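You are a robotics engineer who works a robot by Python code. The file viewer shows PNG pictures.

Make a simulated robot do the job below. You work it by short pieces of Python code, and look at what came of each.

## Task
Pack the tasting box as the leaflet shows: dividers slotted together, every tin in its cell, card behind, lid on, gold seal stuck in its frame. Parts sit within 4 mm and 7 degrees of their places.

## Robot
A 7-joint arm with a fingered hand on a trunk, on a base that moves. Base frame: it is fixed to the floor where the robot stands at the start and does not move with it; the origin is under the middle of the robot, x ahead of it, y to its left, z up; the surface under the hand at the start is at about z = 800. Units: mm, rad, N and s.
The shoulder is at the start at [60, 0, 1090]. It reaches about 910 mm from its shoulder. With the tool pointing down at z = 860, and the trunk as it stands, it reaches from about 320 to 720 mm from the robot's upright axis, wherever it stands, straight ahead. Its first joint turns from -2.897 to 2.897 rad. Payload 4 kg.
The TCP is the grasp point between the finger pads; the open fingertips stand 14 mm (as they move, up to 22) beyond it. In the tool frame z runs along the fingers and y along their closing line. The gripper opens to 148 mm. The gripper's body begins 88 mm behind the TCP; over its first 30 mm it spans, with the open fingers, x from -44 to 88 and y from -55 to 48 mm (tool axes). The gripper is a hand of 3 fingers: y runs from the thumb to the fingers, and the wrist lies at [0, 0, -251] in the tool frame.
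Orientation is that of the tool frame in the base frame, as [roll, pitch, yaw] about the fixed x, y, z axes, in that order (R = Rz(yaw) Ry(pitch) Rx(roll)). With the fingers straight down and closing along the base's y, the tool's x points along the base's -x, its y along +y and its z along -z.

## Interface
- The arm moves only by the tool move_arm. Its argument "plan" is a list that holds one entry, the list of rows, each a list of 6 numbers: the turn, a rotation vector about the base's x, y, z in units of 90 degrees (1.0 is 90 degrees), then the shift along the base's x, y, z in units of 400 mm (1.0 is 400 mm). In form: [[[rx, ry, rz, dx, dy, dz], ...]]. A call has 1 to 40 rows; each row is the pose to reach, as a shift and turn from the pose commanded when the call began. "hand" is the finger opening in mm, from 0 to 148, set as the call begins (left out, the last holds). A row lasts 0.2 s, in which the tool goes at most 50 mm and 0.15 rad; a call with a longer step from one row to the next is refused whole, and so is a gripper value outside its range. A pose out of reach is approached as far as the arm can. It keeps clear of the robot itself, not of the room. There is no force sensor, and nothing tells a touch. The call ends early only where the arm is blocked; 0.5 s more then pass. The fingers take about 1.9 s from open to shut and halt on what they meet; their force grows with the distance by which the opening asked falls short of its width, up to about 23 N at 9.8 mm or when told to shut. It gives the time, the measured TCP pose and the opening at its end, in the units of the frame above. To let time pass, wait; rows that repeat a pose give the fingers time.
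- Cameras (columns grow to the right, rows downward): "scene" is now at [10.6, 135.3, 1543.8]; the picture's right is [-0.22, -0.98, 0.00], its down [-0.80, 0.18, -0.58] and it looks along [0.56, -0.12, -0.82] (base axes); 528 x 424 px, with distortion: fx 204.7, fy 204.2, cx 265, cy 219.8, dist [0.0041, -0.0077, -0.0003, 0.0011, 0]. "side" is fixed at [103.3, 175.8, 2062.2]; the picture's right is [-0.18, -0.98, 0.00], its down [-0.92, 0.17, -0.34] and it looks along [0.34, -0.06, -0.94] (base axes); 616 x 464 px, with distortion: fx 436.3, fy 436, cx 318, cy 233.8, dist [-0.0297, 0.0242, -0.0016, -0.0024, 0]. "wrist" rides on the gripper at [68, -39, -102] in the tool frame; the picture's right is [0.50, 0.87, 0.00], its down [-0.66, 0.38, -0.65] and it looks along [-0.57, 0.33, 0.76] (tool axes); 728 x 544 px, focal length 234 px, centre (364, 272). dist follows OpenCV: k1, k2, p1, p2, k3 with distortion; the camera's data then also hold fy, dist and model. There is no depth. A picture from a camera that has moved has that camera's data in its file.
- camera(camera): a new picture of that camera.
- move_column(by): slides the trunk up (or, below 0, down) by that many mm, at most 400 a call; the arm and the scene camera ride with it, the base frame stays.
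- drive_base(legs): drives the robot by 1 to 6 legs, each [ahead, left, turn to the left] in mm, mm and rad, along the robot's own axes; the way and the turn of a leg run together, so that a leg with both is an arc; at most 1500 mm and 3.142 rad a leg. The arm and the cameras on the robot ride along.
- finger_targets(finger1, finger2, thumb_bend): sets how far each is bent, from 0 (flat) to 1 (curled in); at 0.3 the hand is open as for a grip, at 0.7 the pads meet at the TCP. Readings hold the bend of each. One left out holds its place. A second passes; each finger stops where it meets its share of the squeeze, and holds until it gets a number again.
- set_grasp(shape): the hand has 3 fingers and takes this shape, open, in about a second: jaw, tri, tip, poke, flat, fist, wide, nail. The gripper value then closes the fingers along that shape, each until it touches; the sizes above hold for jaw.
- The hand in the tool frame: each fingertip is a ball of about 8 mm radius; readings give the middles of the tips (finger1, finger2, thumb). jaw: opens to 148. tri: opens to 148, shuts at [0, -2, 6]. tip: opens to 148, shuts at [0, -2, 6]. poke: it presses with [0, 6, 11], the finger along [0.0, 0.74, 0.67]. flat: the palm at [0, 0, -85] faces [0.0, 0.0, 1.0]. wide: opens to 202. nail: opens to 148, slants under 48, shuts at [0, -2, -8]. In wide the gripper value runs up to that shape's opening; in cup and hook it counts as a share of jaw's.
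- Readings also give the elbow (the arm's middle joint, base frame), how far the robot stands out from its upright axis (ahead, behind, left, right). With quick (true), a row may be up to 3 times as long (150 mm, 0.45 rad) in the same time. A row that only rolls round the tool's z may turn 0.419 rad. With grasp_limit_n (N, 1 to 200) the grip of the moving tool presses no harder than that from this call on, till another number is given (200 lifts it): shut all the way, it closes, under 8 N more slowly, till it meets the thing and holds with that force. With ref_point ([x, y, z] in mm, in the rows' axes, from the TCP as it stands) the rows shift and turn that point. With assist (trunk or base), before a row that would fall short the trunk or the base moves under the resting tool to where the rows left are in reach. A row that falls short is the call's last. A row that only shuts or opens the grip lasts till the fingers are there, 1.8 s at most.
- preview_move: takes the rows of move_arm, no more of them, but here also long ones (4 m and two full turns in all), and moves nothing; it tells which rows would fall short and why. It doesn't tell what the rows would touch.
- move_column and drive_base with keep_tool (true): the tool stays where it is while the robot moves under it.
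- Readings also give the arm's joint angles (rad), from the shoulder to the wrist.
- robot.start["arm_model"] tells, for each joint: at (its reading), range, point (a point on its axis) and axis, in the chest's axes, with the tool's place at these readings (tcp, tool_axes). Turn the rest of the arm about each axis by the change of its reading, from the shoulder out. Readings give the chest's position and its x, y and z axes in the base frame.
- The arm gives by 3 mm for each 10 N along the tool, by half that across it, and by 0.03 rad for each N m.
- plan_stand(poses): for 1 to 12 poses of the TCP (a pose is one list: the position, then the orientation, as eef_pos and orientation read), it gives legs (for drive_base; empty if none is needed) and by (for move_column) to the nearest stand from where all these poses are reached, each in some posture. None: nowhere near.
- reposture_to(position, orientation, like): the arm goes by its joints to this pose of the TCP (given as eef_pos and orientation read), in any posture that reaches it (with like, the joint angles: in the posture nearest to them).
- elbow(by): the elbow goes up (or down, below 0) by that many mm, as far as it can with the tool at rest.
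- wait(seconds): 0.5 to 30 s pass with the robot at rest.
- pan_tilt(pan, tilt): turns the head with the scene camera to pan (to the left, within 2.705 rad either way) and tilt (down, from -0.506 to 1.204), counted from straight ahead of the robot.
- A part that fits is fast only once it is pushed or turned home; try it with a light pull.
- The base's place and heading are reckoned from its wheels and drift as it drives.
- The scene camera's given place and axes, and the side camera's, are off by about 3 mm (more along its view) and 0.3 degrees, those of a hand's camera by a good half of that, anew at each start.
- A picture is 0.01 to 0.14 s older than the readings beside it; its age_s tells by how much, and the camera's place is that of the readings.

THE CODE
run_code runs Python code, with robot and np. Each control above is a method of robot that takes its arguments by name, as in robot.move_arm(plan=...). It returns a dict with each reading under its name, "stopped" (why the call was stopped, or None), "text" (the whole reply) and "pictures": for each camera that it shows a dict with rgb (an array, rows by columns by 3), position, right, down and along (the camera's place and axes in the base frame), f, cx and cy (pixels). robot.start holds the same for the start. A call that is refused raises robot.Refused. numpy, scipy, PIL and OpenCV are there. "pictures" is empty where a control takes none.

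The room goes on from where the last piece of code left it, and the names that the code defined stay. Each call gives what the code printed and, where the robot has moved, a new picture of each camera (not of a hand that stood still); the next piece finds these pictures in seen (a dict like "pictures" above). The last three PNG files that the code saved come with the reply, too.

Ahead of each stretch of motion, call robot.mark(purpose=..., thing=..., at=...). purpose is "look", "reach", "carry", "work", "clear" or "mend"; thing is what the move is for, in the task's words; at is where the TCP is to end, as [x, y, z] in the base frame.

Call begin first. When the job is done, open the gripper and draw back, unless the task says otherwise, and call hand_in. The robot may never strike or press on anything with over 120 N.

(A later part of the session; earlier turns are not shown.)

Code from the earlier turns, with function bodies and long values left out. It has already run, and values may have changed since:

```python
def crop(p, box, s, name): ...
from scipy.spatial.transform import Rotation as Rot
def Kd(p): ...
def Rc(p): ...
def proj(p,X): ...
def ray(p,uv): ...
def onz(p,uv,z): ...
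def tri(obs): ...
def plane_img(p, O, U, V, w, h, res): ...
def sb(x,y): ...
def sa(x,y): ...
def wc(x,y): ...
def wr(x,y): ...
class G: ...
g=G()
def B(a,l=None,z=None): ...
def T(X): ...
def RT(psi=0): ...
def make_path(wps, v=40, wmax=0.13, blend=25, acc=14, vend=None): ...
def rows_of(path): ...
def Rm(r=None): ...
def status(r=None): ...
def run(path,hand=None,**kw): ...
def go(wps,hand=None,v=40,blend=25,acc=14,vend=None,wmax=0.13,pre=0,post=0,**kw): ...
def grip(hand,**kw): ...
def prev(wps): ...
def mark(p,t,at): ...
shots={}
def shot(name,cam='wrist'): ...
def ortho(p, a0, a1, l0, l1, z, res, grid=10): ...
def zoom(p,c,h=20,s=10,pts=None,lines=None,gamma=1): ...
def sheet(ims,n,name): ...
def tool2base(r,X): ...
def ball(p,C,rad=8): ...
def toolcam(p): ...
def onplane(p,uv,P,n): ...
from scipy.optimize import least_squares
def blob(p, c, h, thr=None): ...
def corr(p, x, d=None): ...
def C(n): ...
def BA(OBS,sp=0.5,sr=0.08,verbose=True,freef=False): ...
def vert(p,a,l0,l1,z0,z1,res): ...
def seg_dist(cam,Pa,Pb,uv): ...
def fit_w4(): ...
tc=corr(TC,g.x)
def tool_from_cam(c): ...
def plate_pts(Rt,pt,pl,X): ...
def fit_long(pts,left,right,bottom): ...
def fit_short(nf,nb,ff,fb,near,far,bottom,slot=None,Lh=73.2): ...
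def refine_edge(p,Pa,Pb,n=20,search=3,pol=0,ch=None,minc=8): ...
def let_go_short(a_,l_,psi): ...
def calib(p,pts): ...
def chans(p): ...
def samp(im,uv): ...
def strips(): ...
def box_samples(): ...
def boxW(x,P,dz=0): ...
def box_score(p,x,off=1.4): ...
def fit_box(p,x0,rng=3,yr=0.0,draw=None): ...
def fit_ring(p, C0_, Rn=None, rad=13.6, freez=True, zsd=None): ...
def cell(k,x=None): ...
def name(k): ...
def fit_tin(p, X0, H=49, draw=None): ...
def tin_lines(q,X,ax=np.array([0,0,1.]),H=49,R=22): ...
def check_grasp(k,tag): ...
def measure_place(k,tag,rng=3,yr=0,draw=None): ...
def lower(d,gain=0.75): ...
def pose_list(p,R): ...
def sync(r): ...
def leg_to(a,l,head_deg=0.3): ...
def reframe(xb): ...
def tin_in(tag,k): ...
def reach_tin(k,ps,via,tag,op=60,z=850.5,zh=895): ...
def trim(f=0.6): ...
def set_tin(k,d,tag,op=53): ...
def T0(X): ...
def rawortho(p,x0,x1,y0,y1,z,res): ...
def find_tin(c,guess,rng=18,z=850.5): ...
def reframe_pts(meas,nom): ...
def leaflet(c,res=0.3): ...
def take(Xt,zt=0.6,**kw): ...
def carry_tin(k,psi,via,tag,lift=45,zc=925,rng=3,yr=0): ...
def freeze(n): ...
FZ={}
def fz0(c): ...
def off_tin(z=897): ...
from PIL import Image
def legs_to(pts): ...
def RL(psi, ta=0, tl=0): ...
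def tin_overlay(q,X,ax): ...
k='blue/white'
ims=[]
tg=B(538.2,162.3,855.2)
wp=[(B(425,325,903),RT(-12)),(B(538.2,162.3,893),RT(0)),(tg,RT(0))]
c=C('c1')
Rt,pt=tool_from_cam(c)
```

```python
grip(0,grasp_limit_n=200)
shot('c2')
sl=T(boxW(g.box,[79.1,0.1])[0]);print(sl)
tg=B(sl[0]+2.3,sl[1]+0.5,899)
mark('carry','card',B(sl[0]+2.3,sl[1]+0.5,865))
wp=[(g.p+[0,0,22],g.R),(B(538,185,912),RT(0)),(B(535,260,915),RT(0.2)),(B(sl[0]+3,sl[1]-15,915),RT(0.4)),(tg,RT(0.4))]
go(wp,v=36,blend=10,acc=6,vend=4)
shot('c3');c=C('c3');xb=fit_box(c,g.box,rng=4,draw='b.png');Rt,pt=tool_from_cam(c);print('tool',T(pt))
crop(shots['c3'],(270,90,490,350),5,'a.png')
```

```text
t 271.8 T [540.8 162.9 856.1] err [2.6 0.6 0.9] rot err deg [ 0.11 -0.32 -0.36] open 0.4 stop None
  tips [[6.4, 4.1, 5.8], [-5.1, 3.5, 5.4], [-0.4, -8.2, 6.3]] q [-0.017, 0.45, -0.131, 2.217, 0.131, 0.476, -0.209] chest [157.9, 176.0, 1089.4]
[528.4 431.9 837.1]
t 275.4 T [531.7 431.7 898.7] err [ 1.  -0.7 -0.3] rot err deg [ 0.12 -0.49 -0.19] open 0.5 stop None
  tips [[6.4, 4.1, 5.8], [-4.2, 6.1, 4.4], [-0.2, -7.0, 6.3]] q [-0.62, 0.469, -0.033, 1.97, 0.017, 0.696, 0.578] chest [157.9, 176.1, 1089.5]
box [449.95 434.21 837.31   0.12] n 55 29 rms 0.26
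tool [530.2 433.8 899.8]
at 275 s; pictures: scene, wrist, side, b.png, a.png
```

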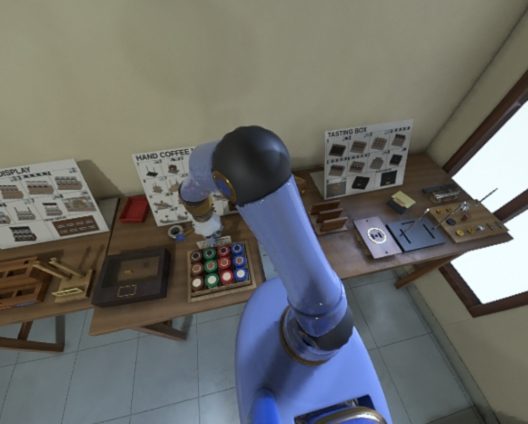

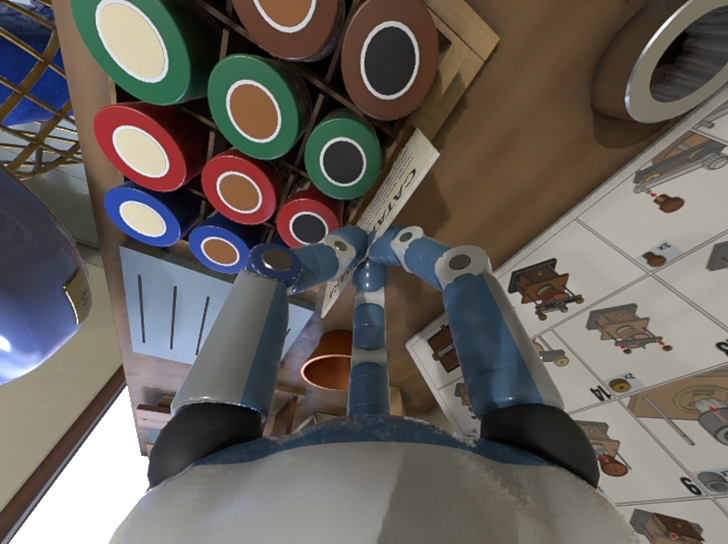

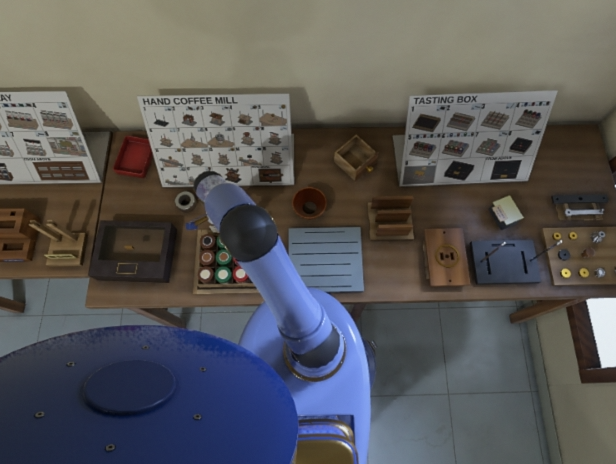

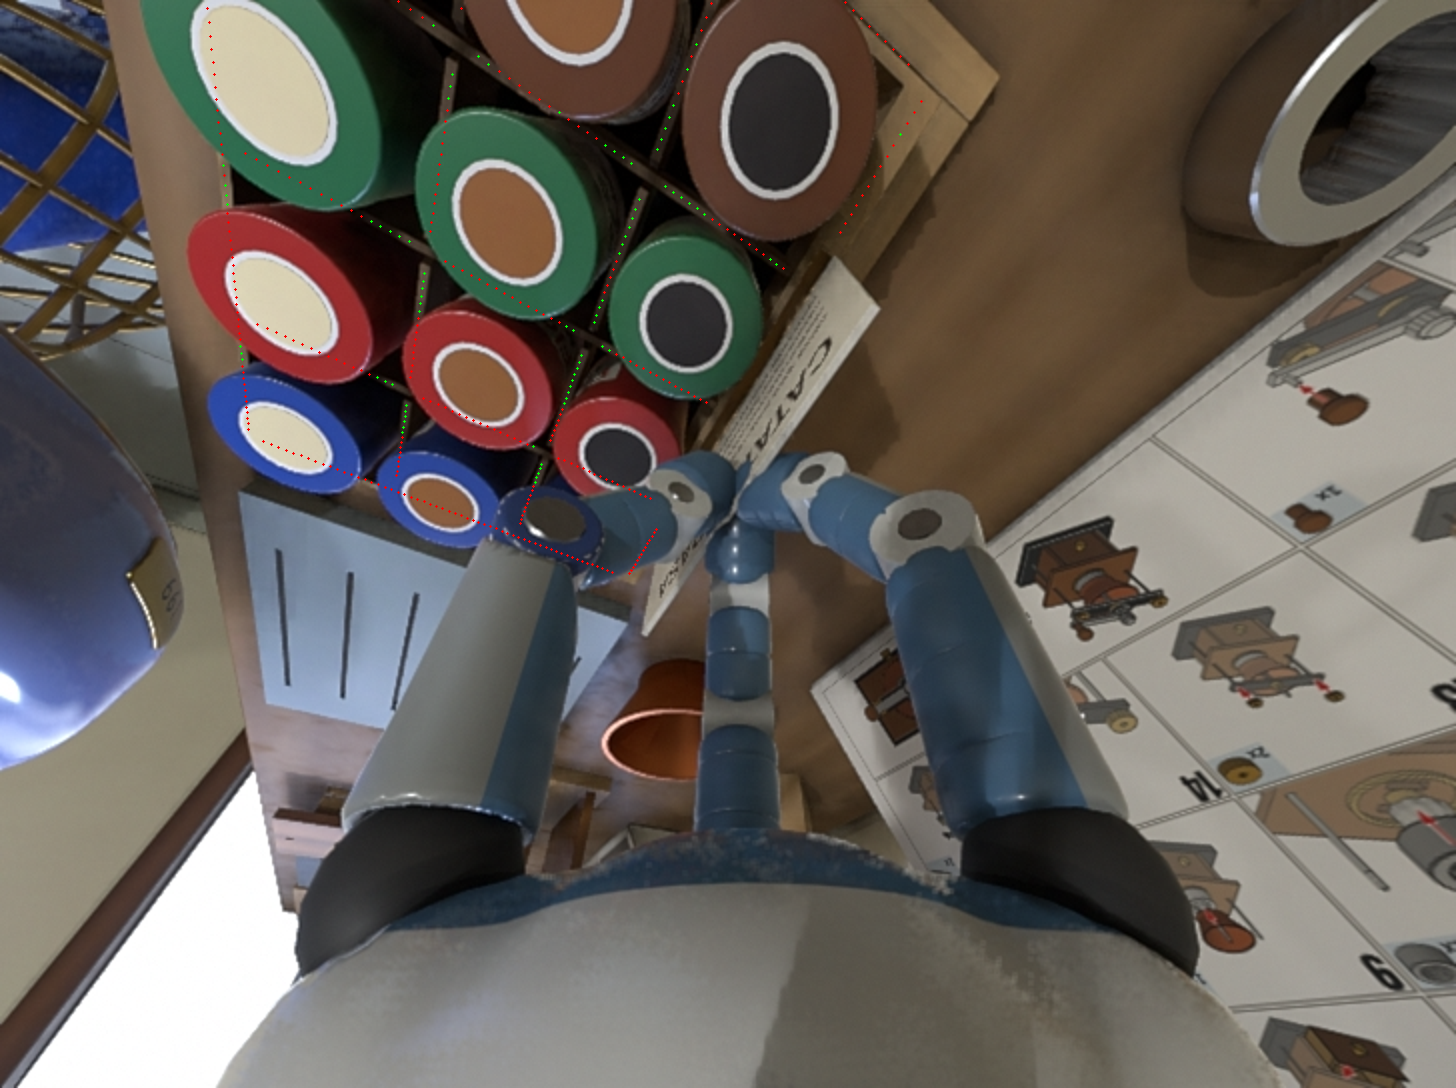

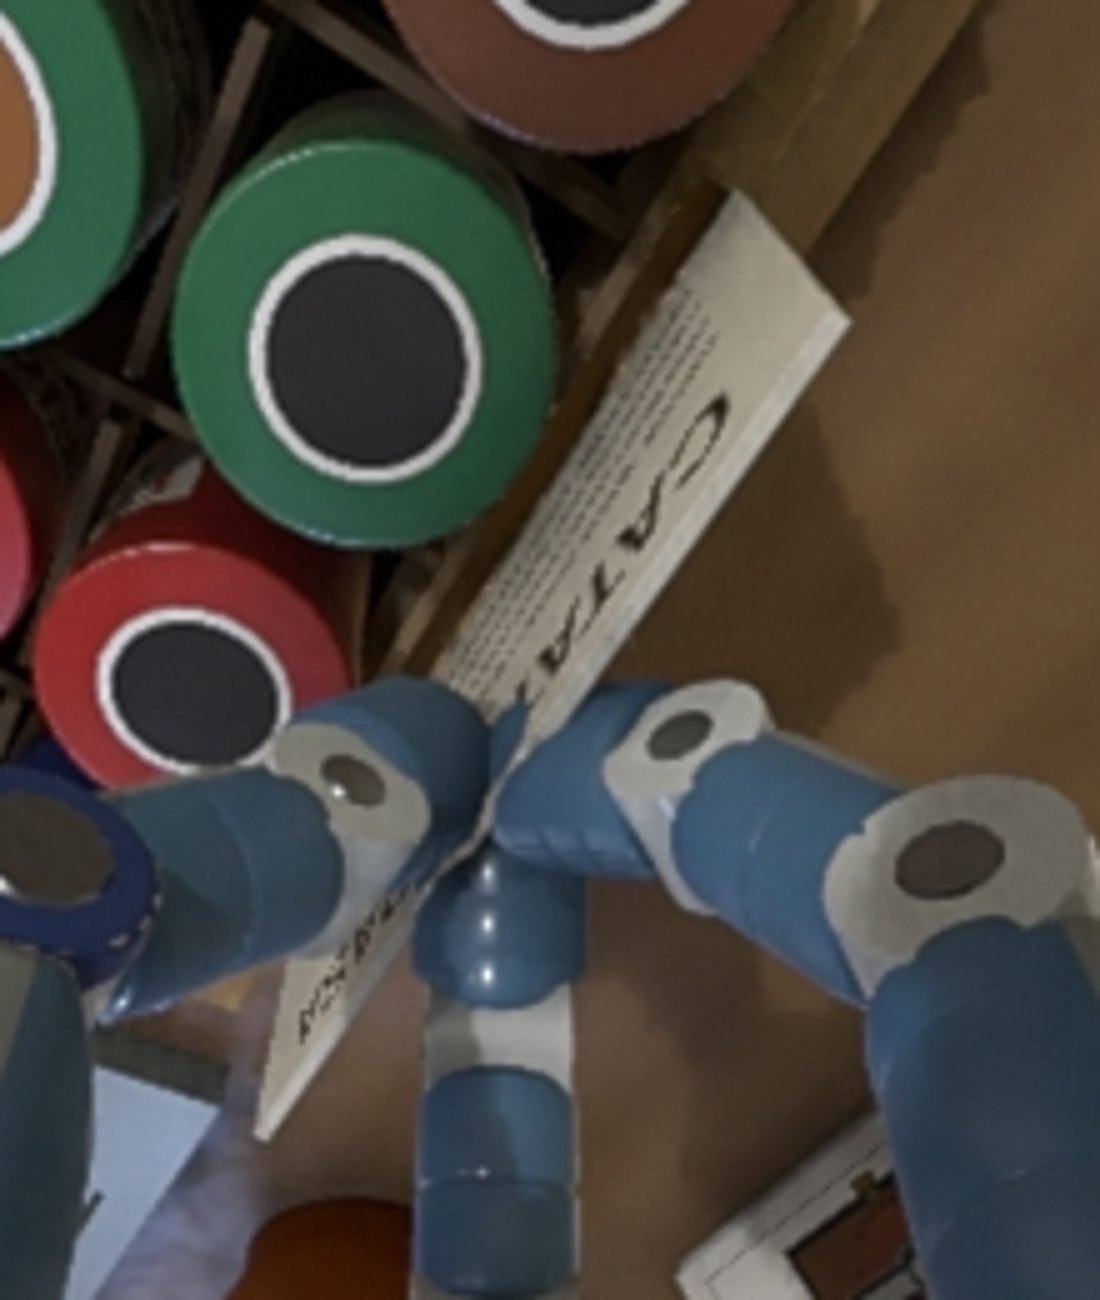

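```python
p=shots['c3']
sheet([zoom(p,c_,12,22,gamma=0.8) for c_ in [(415,128),(436,153),(323,313),(327,288),(360,226),(392,168)]],3,'a.png')
p=shots['c2']
sheet([zoom(p,c_,12,22,gamma=0.8) for c_ in [(417,133),(436,153),(323,313)]],3,'b.png')
ortho(c,510,550,400,545,837.3,0.11).save('c.png')
```

```text
at 275 s; pictures: a.png, b.png, c.png
```

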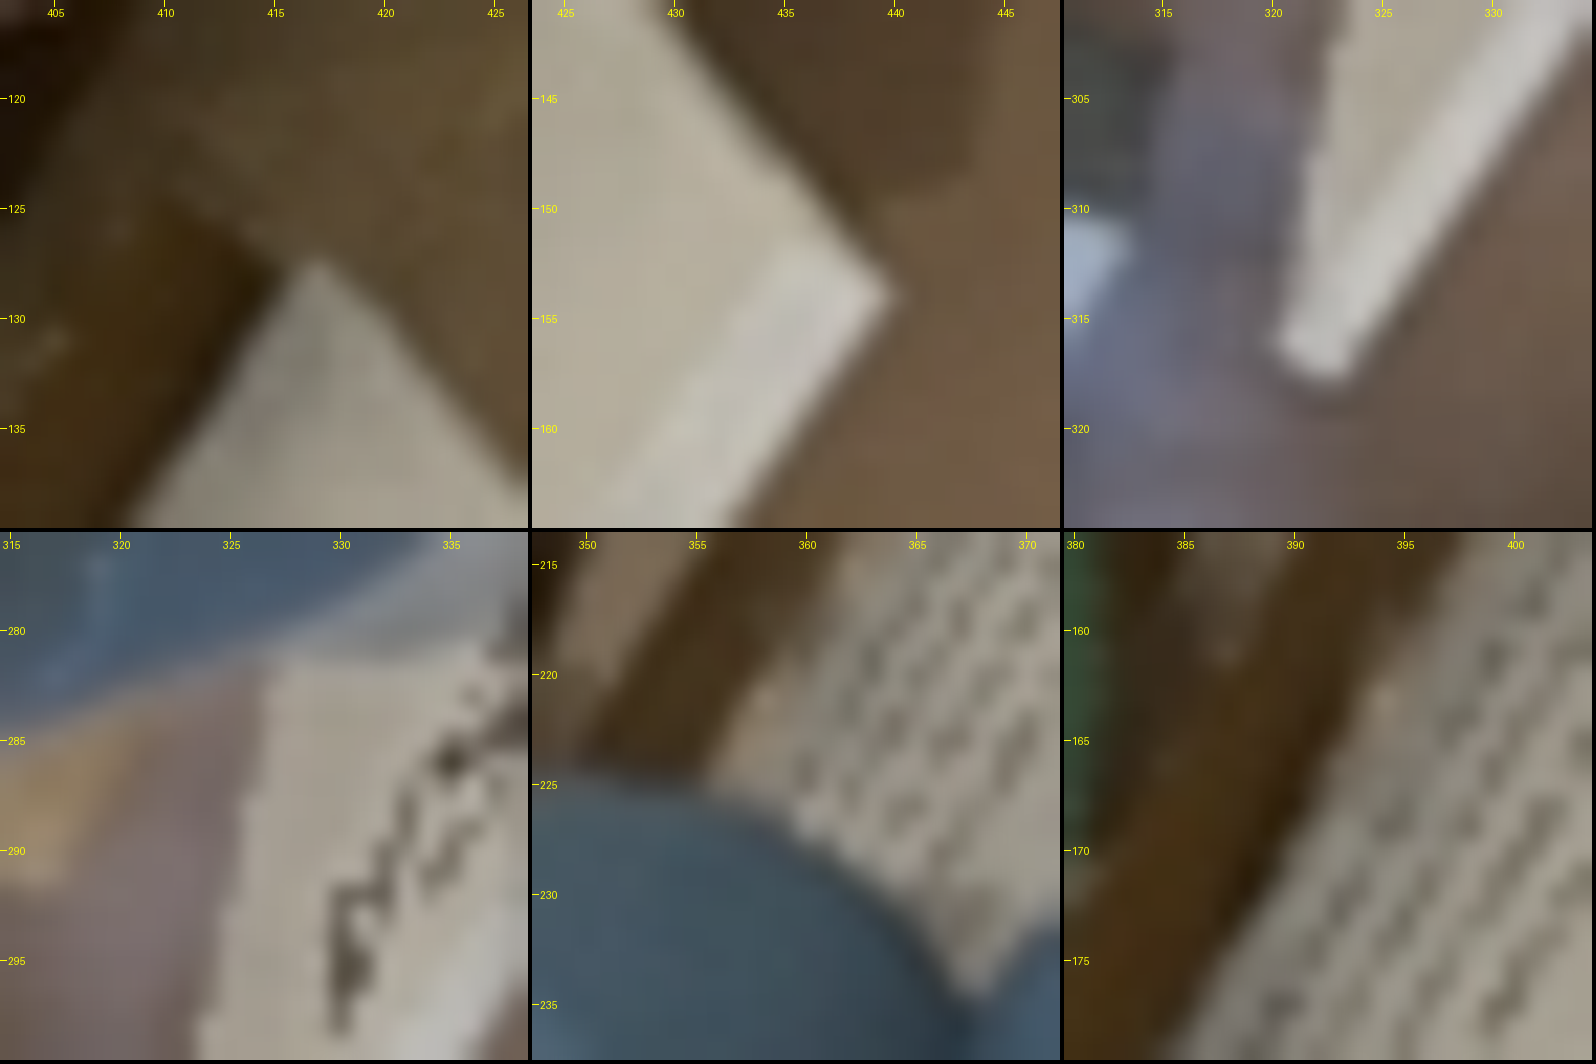

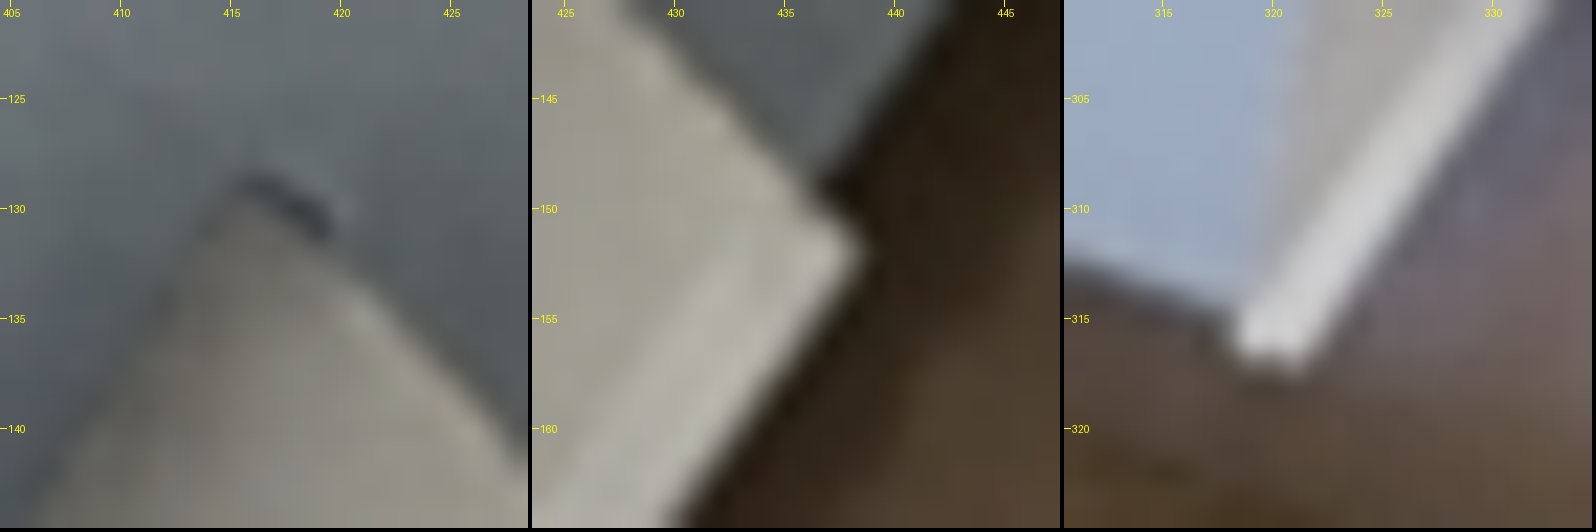

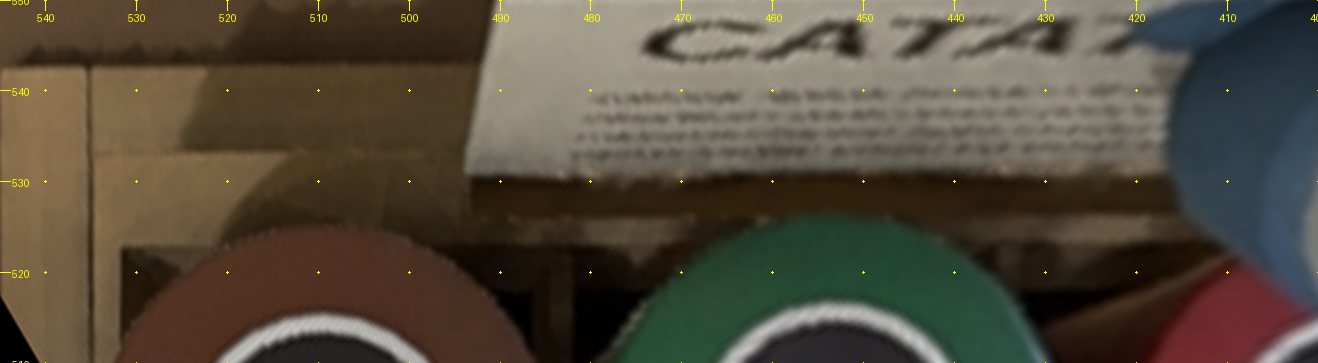

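```python
def fit_card(Wd,ob):
    t=2.0;Lh=Wd/2
    def f(z):
        R=Rot.from_rotvec(np.radians(z[3:6]));W=lambda X:R.apply(X)+z[:3];r=[];H=z[6]
        for key,X in (('BLF',[Lh,-t/2,H]),('TLB',[Lh,t/2,0]),('TLF',[Lh,-t/2,0]),('TRF',[-Lh,-t/2,0]),('TRB',[-Lh,t/2,0])):
            if key in ob: r+=list(proj(tc,W(X))[0]-ob[key])
        r+=list(seg_dist(tc,W([-Lh,-t/2,0]),W([-Lh,-t/2,H]),ob['right']))
        r+=list(seg_dist(tc,W([Lh,t/2,0]),W([Lh,t/2,H]),ob['left']))
        if 'bottom' in ob: r+=list(seg_dist(tc,W([Lh,-t/2,H]),W([-Lh,-t/2,H]),ob['bottom']))
        r+=[(H-52)*ob.get('wH',0.05)]
        return np.array(r)
    s_=least_squares(f,[0,-2,0,0,0,0,52]);cov=np.linalg.inv(s_.jac.T@s_.jac)*0.12
    print(Wd,np.round(s_.x,2),np.round(np.sqrt(np.diag(cov)),2),np.round(s_.fun,1))
    return dict(p=s_.x[:3],R=Rot.from_rotvec(np.radians(s_.x[3:6])),H=s_.x[6],Lh=Lh)
ob=dict(BLF=(416.5,126.8),TLB=(440.1,154.0),TLF=(435.7,151.4),TRF=(320.2,316.6),TRB=(323.0,318.2),right=[(326.7,282),(325.2,290),(323.4,299),(322.0,305)],left=[(429.4,141),(426,136.9),(435,147.8)],bottom=[(408.7,139),(387.5,172.7),(384.8,178)])
for Wd in (118,119,120):
    pl=fit_card(Wd,ob)
    print(np.round(T(plate_pts(Rt,pt,pl,[[pl['Lh'],0,pl['H']],[-pl['Lh'],0,pl['H']],[pl['Lh'],0,0],[-pl['Lh'],0,0]])),1).tolist())
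```

```text
118 [ 1.26 -2.64 -2.71 -0.33  0.9  -0.96 48.94] [0.06 0.12 0.32 0.5  0.23 0.14 1.95] [-0.3 -0.3 -0.1  0.1  0.3 -0.1 -0.2  0.3 -0.2 -0.4  0.   0.  -0.  -0.3
  0.1  0.1  0.1 -0.1  0.5  0.  -0.2]
[[527.1, 494.8, 854.4], [529.5, 376.8, 852.7], [526.4, 494.0, 903.4], [528.8, 376.0, 901.6]]
119 [ 0.71 -2.32 -1.88 -0.3   0.91 -0.96 49.29] [0.06 0.12 0.32 0.5  0.23 0.14 1.96] [-0.3 -0.3 -0.1  0.   0.3 -0.1 -0.1  0.3 -0.2 -0.4  0.   0.  -0.  -0.3
  0.1  0.1  0.1 -0.1  0.5  0.1 -0.1]
[[527.4, 494.7, 853.3], [529.8, 375.7, 851.5], [526.7, 494.0, 902.6], [529.1, 375.0, 900.8]]
120 [ 0.16 -2.   -1.05 -0.28  0.92 -0.96 49.65] [0.06 0.13 0.32 0.5  0.23 0.14 1.97] [-0.3 -0.3 -0.1  0.   0.3 -0.1 -0.1  0.3 -0.2 -0.4  0.   0.  -0.  -0.3
  0.1  0.1  0.1 -0.1  0.5  0.1 -0.1]
[[527.7, 494.7, 852.1], [530.1, 374.7, 850.3], [527.0, 493.9, 901.7], [529.4, 373.9, 899.9]]
at 275 s; pictures: none, as the robot has not moved
```

```python
pl=fit_card(119.3,ob)
def card_now(tag):
    shot(tag);c=C(tag);Rt,pt=tool_from_cam(c)
    P=plate_pts(Rt,pt,pl,[[pl['Lh'],0,pl['H']],[-pl['Lh'],0,pl['H']],[pl['Lh'],0,0],[-pl['Lh'],0,0]])
    print('card BL,BR,TL,TR',np.round(T(P),1).tolist());return c,Rt,pt,P
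def pose_about(pt,Pc,target,rv_deg):
    dR=Rot.from_rotvec(g.W@np.radians(rv_deg));pn=target+dR.apply(pt-Pc)
    return (g.p+(pn-pt),dR*g.R)
P=plate_pts(Rt,pt,pl,[[pl['Lh'],0,pl['H']]])
w=pose_about(pt,P[0],B(528.15,491.9,840),[-2.6,0,-0.9]);print(T(w[0]),T(g.p))
go([w],v=8,acc=4,vend=2)
c,Rt,pt,P=card_now('c4')
ortho(c,512,545,400,545,837.3,0.11).save('c.png')
sheet([zoom(shots['c4'],c_,12,22,gamma=0.7,pts=proj(tc,[pl['R'].apply(X)+pl['p'] for X in ([pl['Lh'],-1,pl['H']],[pl['Lh'],1,0],[-pl['Lh'],1,0])])) for c_ in [(415,128),(436,153),(323,313)]],3,'a.png')
```

```text
119.3 [ 0.54 -2.23 -1.63 -0.3   0.91 -0.96 49.4 ] [0.06 0.12 0.32 0.5  0.23 0.14 1.96] [-0.3 -0.3 -0.1  0.   0.3 -0.1 -0.1  0.3 -0.2 -0.4  0.   0.  -0.  -0.3
  0.1  0.1  0.1 -0.1  0.5  0.1 -0.1]
[530.4 431.8 888.8] [530.7 432.4 899. ]
t 276.6 T [531.7 432.4 889.4] err [1.2 0.7 0.6] rot err deg [ 0.08 -0.2  -0.08] open 0.5 stop None
  tips [[6.4, 4.1, 5.8], [-4.2, 6.1, 4.4], [-0.2, -7.0, 6.3]] q [-0.66, 0.506, -0.058, 1.948, -0.014, 0.712, 0.635] chest [158.0, 176.3, 1089.5]
card BL,BR,TL,TR [[527.9, 491.5, 840.5], [528.5, 372.2, 843.9], [527.5, 492.9, 889.9], [528.0, 373.6, 893.3]]
at 277 s; pictures: scene, wrist, side, c.png, a.png
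```

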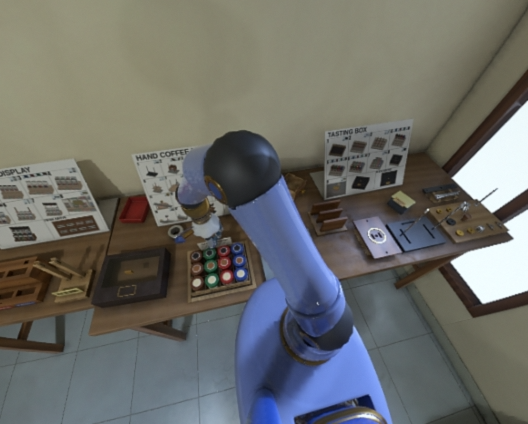

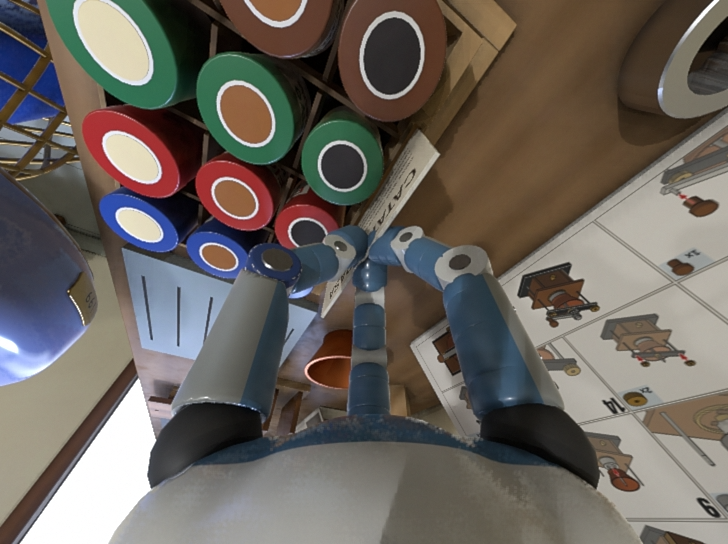

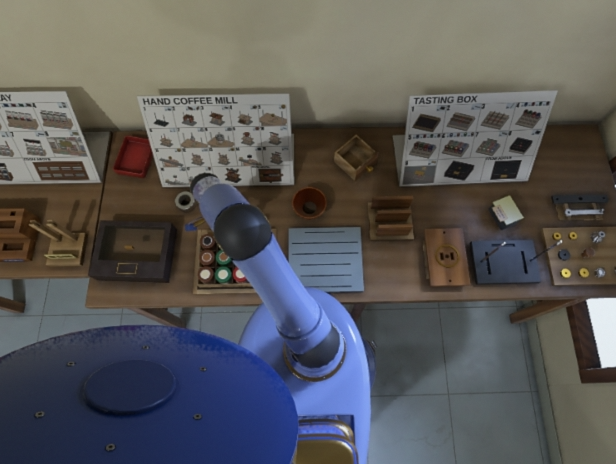

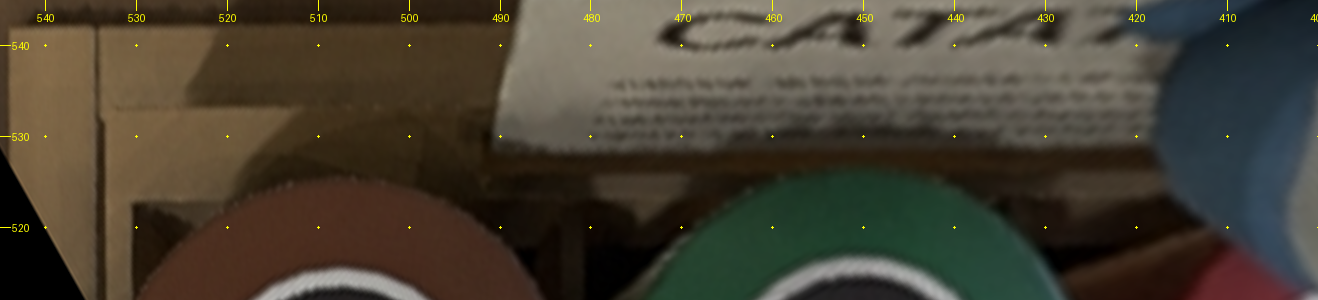

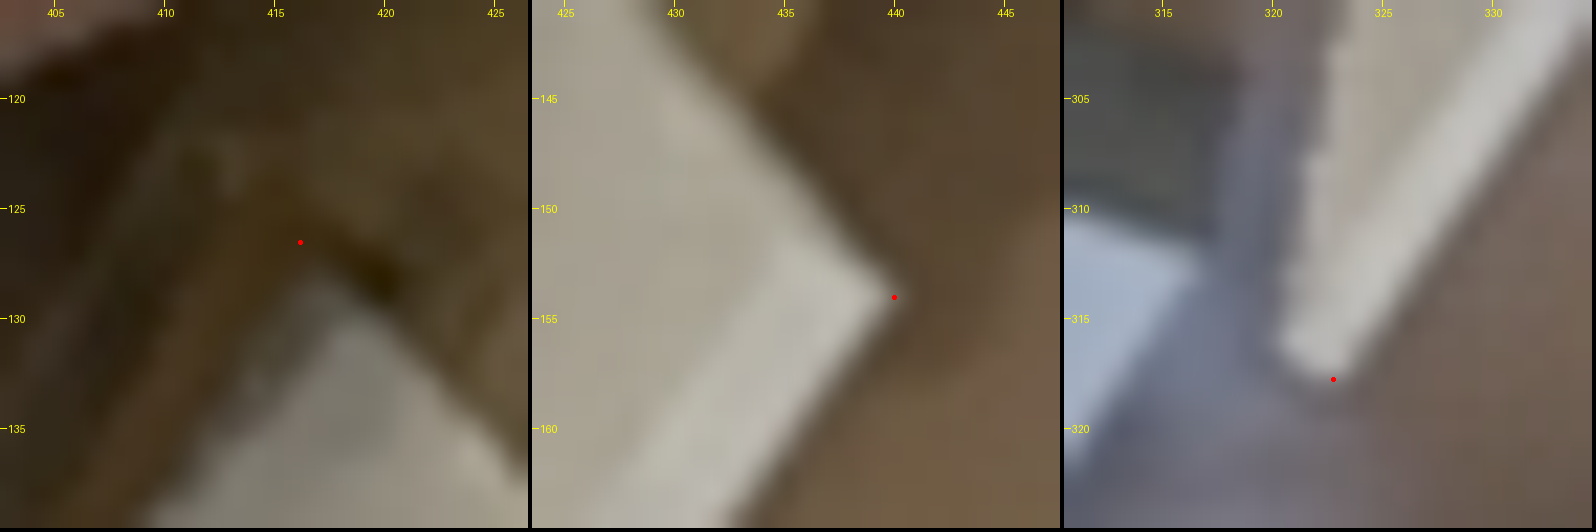

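```python
w1=pose_about(pt,P[0],B(528.0,491.7,835),[0,0,0])
w2=pose_about(pt,P[0],B(528.0,491.8,829.5),[1.4,0,0])
go([w1,w2],v=4,acc=3,vend=2,blend=1)
c,Rt,pt,P=card_now('c5')
ortho(c,512,545,400,545,837.3,0.11).save('c.png')
sheet([zoom(shots['c5'],c_,12,22,gamma=0.7,pts=proj(tc,[pl['R'].apply(X)+pl['p'] for X in ([pl['Lh'],-1,pl['H']],[pl['Lh'],1,0],[-pl['Lh'],1,0])])) for c_ in [(415,128),(436,153),(323,313)]],3,'a.png')
```

```text
t 277.9 T [530.6 431.8 877.7] err [0.1 0.9 1.4] rot err deg [-0.01 -0.5  -0.14] open 0.5 stop None
  tips [[6.4, 4.1, 5.8], [-4.2, 6.1, 4.4], [-0.2, -7.0, 6.3]] q [-0.641, 0.522, -0.047, 1.97, 0.0, 0.656, 0.613] chest [157.9, 176.2, 1089.5]
card BL,BR,TL,TR [[529.0, 491.2, 828.5], [529.8, 371.9, 829.3], [528.4, 491.5, 877.9], [529.2, 372.2, 878.7]]
at 278 s; pictures: scene, wrist, side, c.png, a.png
```

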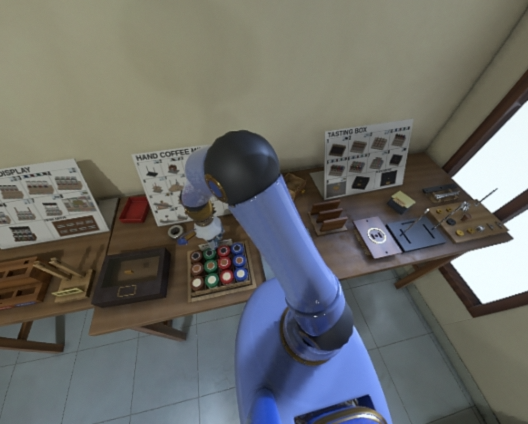

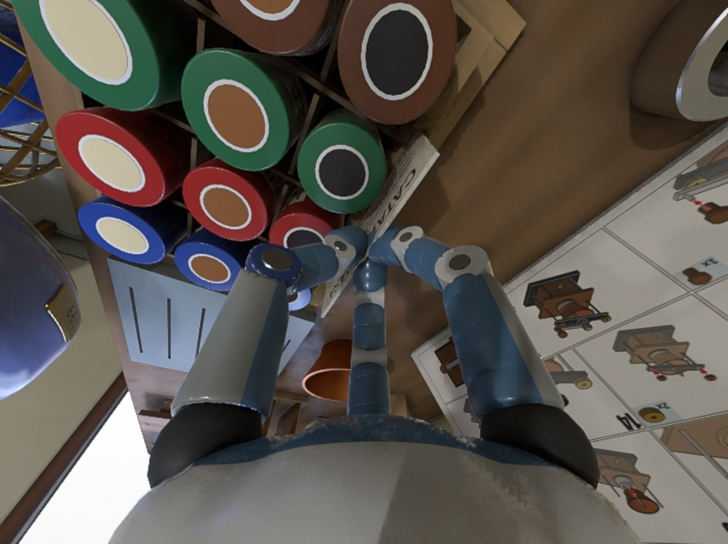

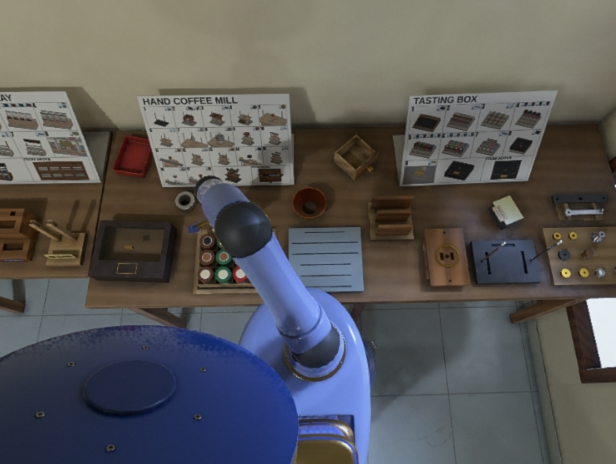

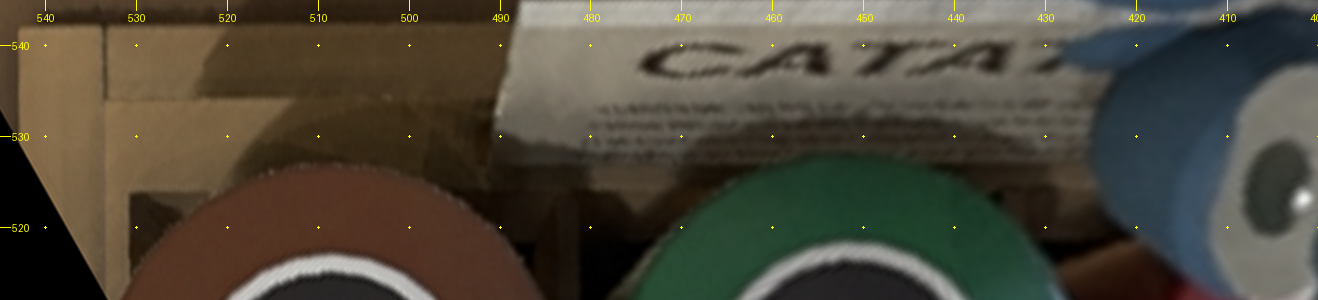

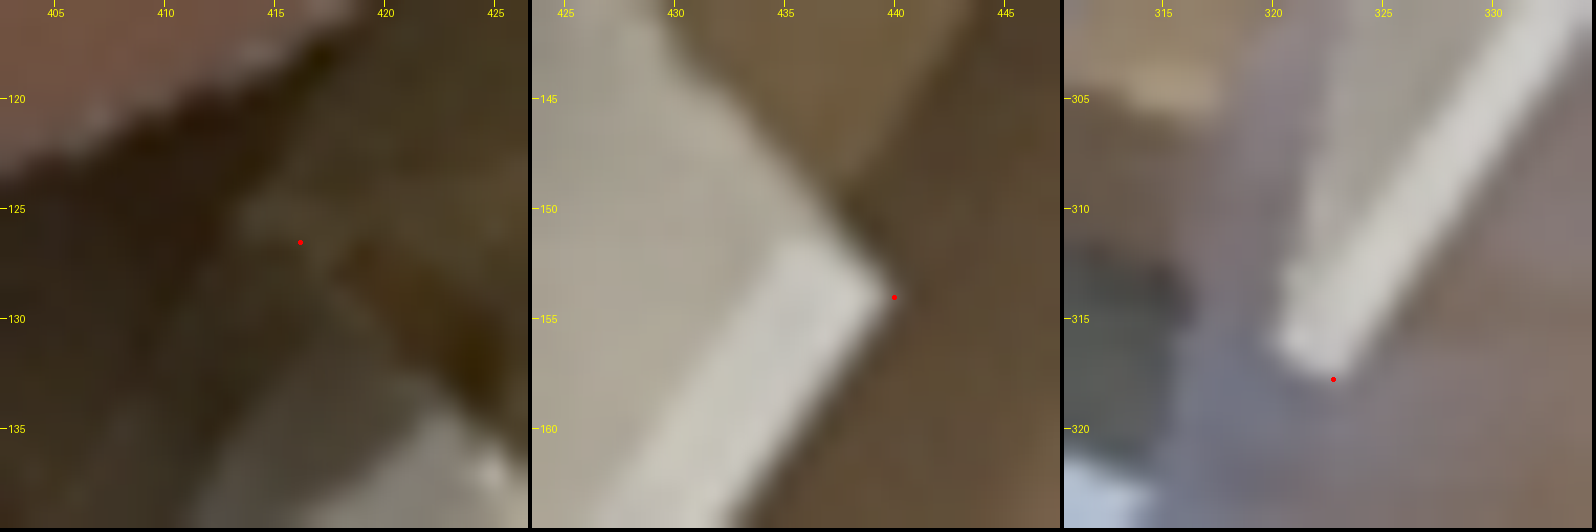

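```python
go([(g.p+[0,0,-12.3],g.R)],v=7,acc=4,vend=2)
c,Rt,pt,P=card_now('c6')
mark('clear','card',g.p+[0,0,30])
q=g.p+1.5*g.W[:,0]
run([(q,g.R)]*2,hand=12)
shot('c7');c=C('c7')
sheet([zoom(shots[n],(385,220),120,3) for n in ('c6','c7')],2,'a.png')
vert(c,528.2,360,505,830,875,0.11).save('b.png')
```

```text
t 279.1 T [531.1 430.6 865.7] err [ 0.6 -0.2  1.7] rot err deg [-0.01 -0.5  -0.19] open 0.5 stop None
  tips [[6.4, 4.1, 5.8], [-4.2, 6.1, 4.4], [-0.2, -7.0, 6.3]] q [-0.639, 0.548, -0.045, 1.974, 0.002, 0.627, 0.613] chest [157.8, 176.1, 1089.5]
card BL,BR,TL,TR [[528.4, 490.4, 816.9], [529.0, 371.2, 817.8], [527.9, 490.8, 866.3], [528.4, 371.5, 867.2]]
t 280.0 T [534.6 431.6 864.6] err [2.6 0.7 0.6] rot err deg [-0.12 -0.5  -0.19] open 7.2 stop None
  tips [[9.0, 6.3, 4.6], [-6.8, 6.2, 5.3], [-0.2, -11.5, 6.4]] q [-0.635, 0.553, -0.045, 1.969, 0.002, 0.628, 0.609] chest [157.9, 176.1, 1089.5]
at 280 s; pictures: scene, wrist, side, a.png, b.png
```

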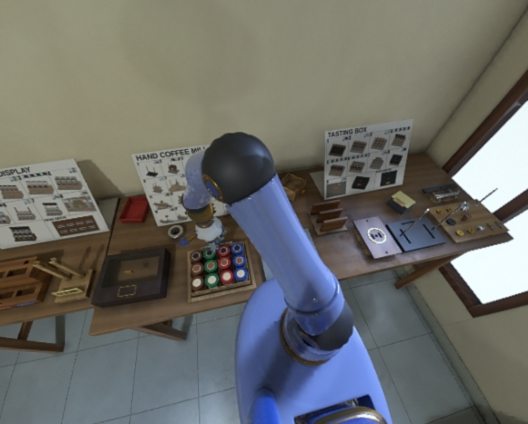

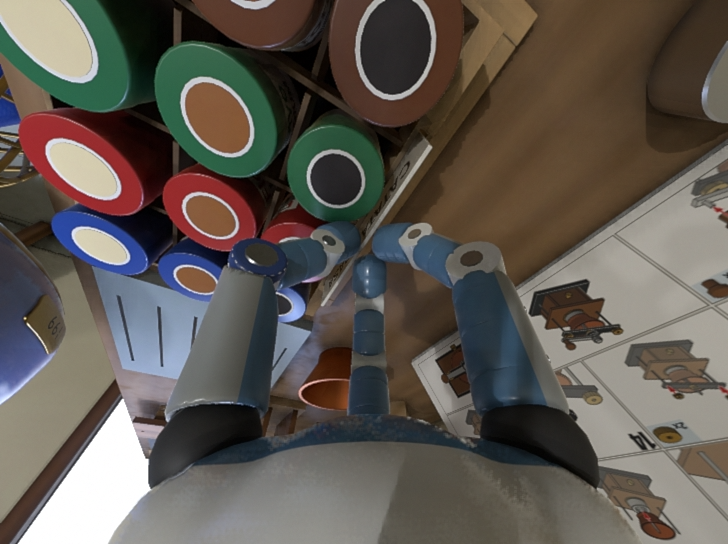

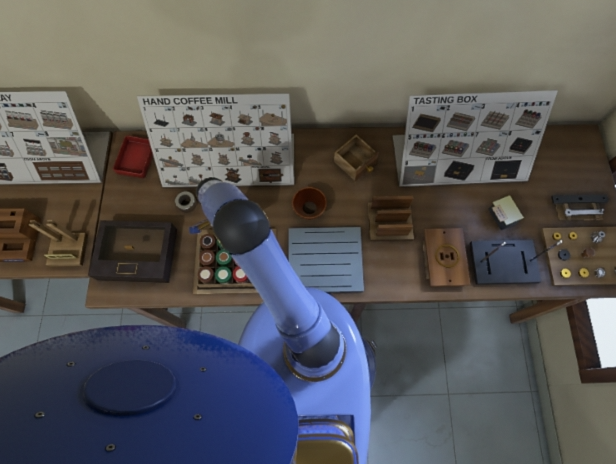

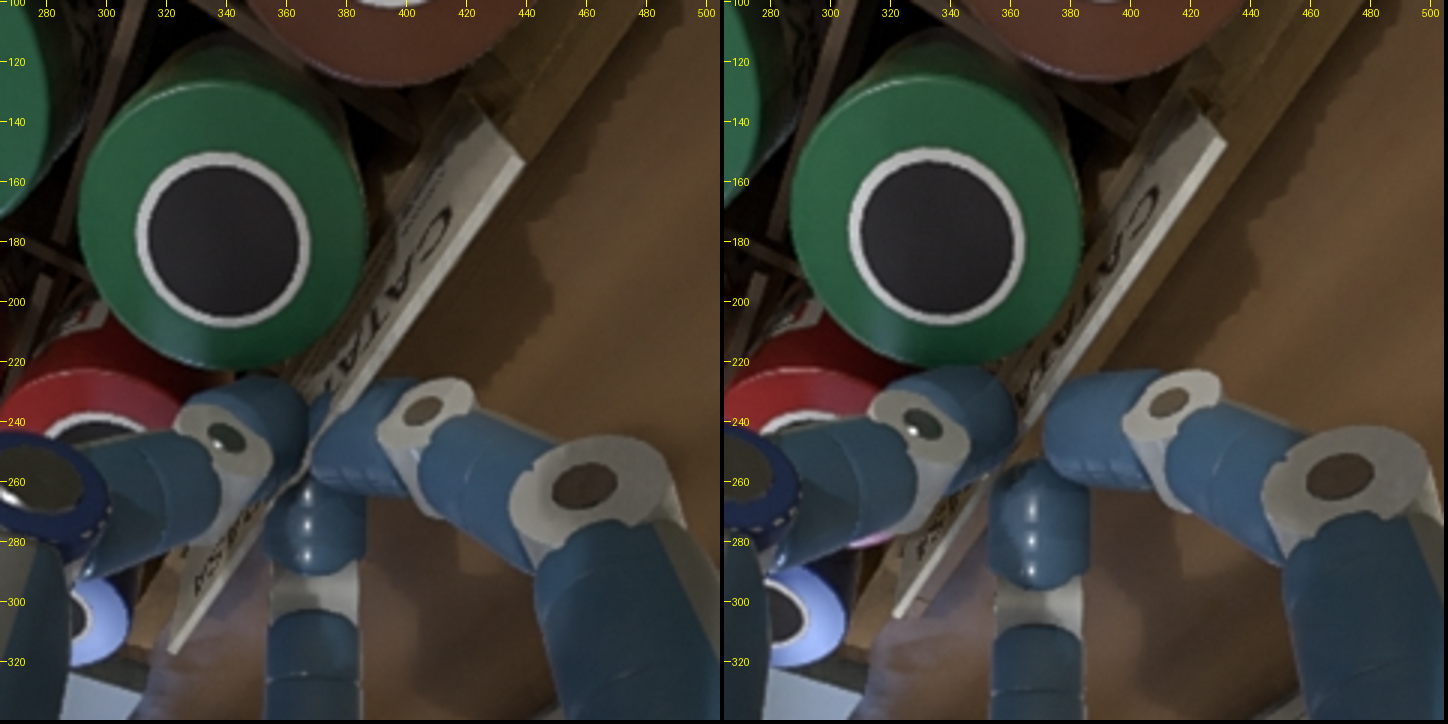

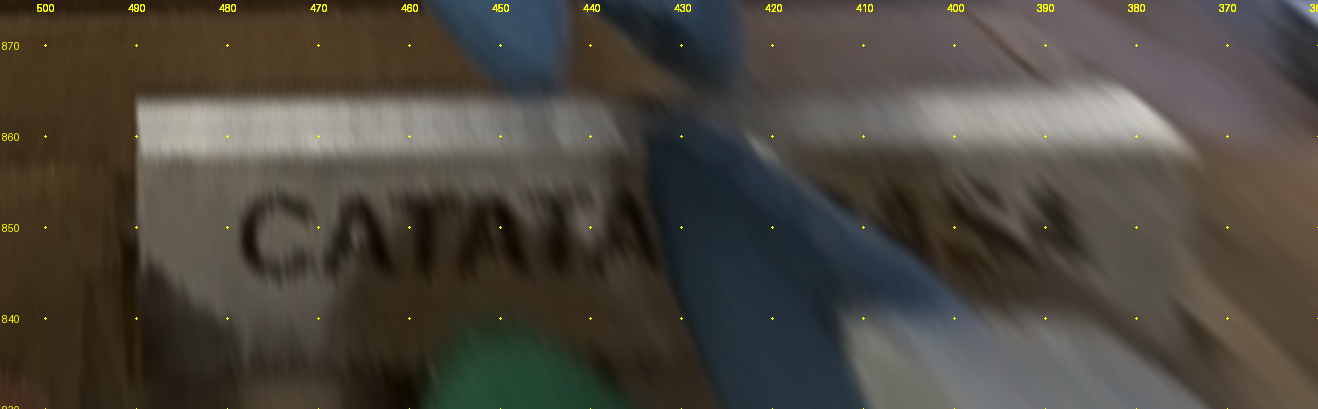

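```python
ims=[]
for n in ['t10','t2','t6','d1','w15','w23','w27']:
    ims.append(Image.fromarray(shots[n]['rgb']))
sheet(ims[:4],2,'a.png');sheet(ims[4:]+[Image.fromarray(shots['t35']['rgb'])],2,'b.png')
s=seen['side']['rgb'];s2=seen['scene']['rgb']
sheet([Image.fromarray(s[210:300,80:190]).resize((880,720),Image.BICUBIC),Image.fromarray(s2[235:325,80:190]).resize((880,720),Image.BICUBIC)],2,'c.png')
```

```text
at 280 s; pictures: a.png, b.png, c.png
```

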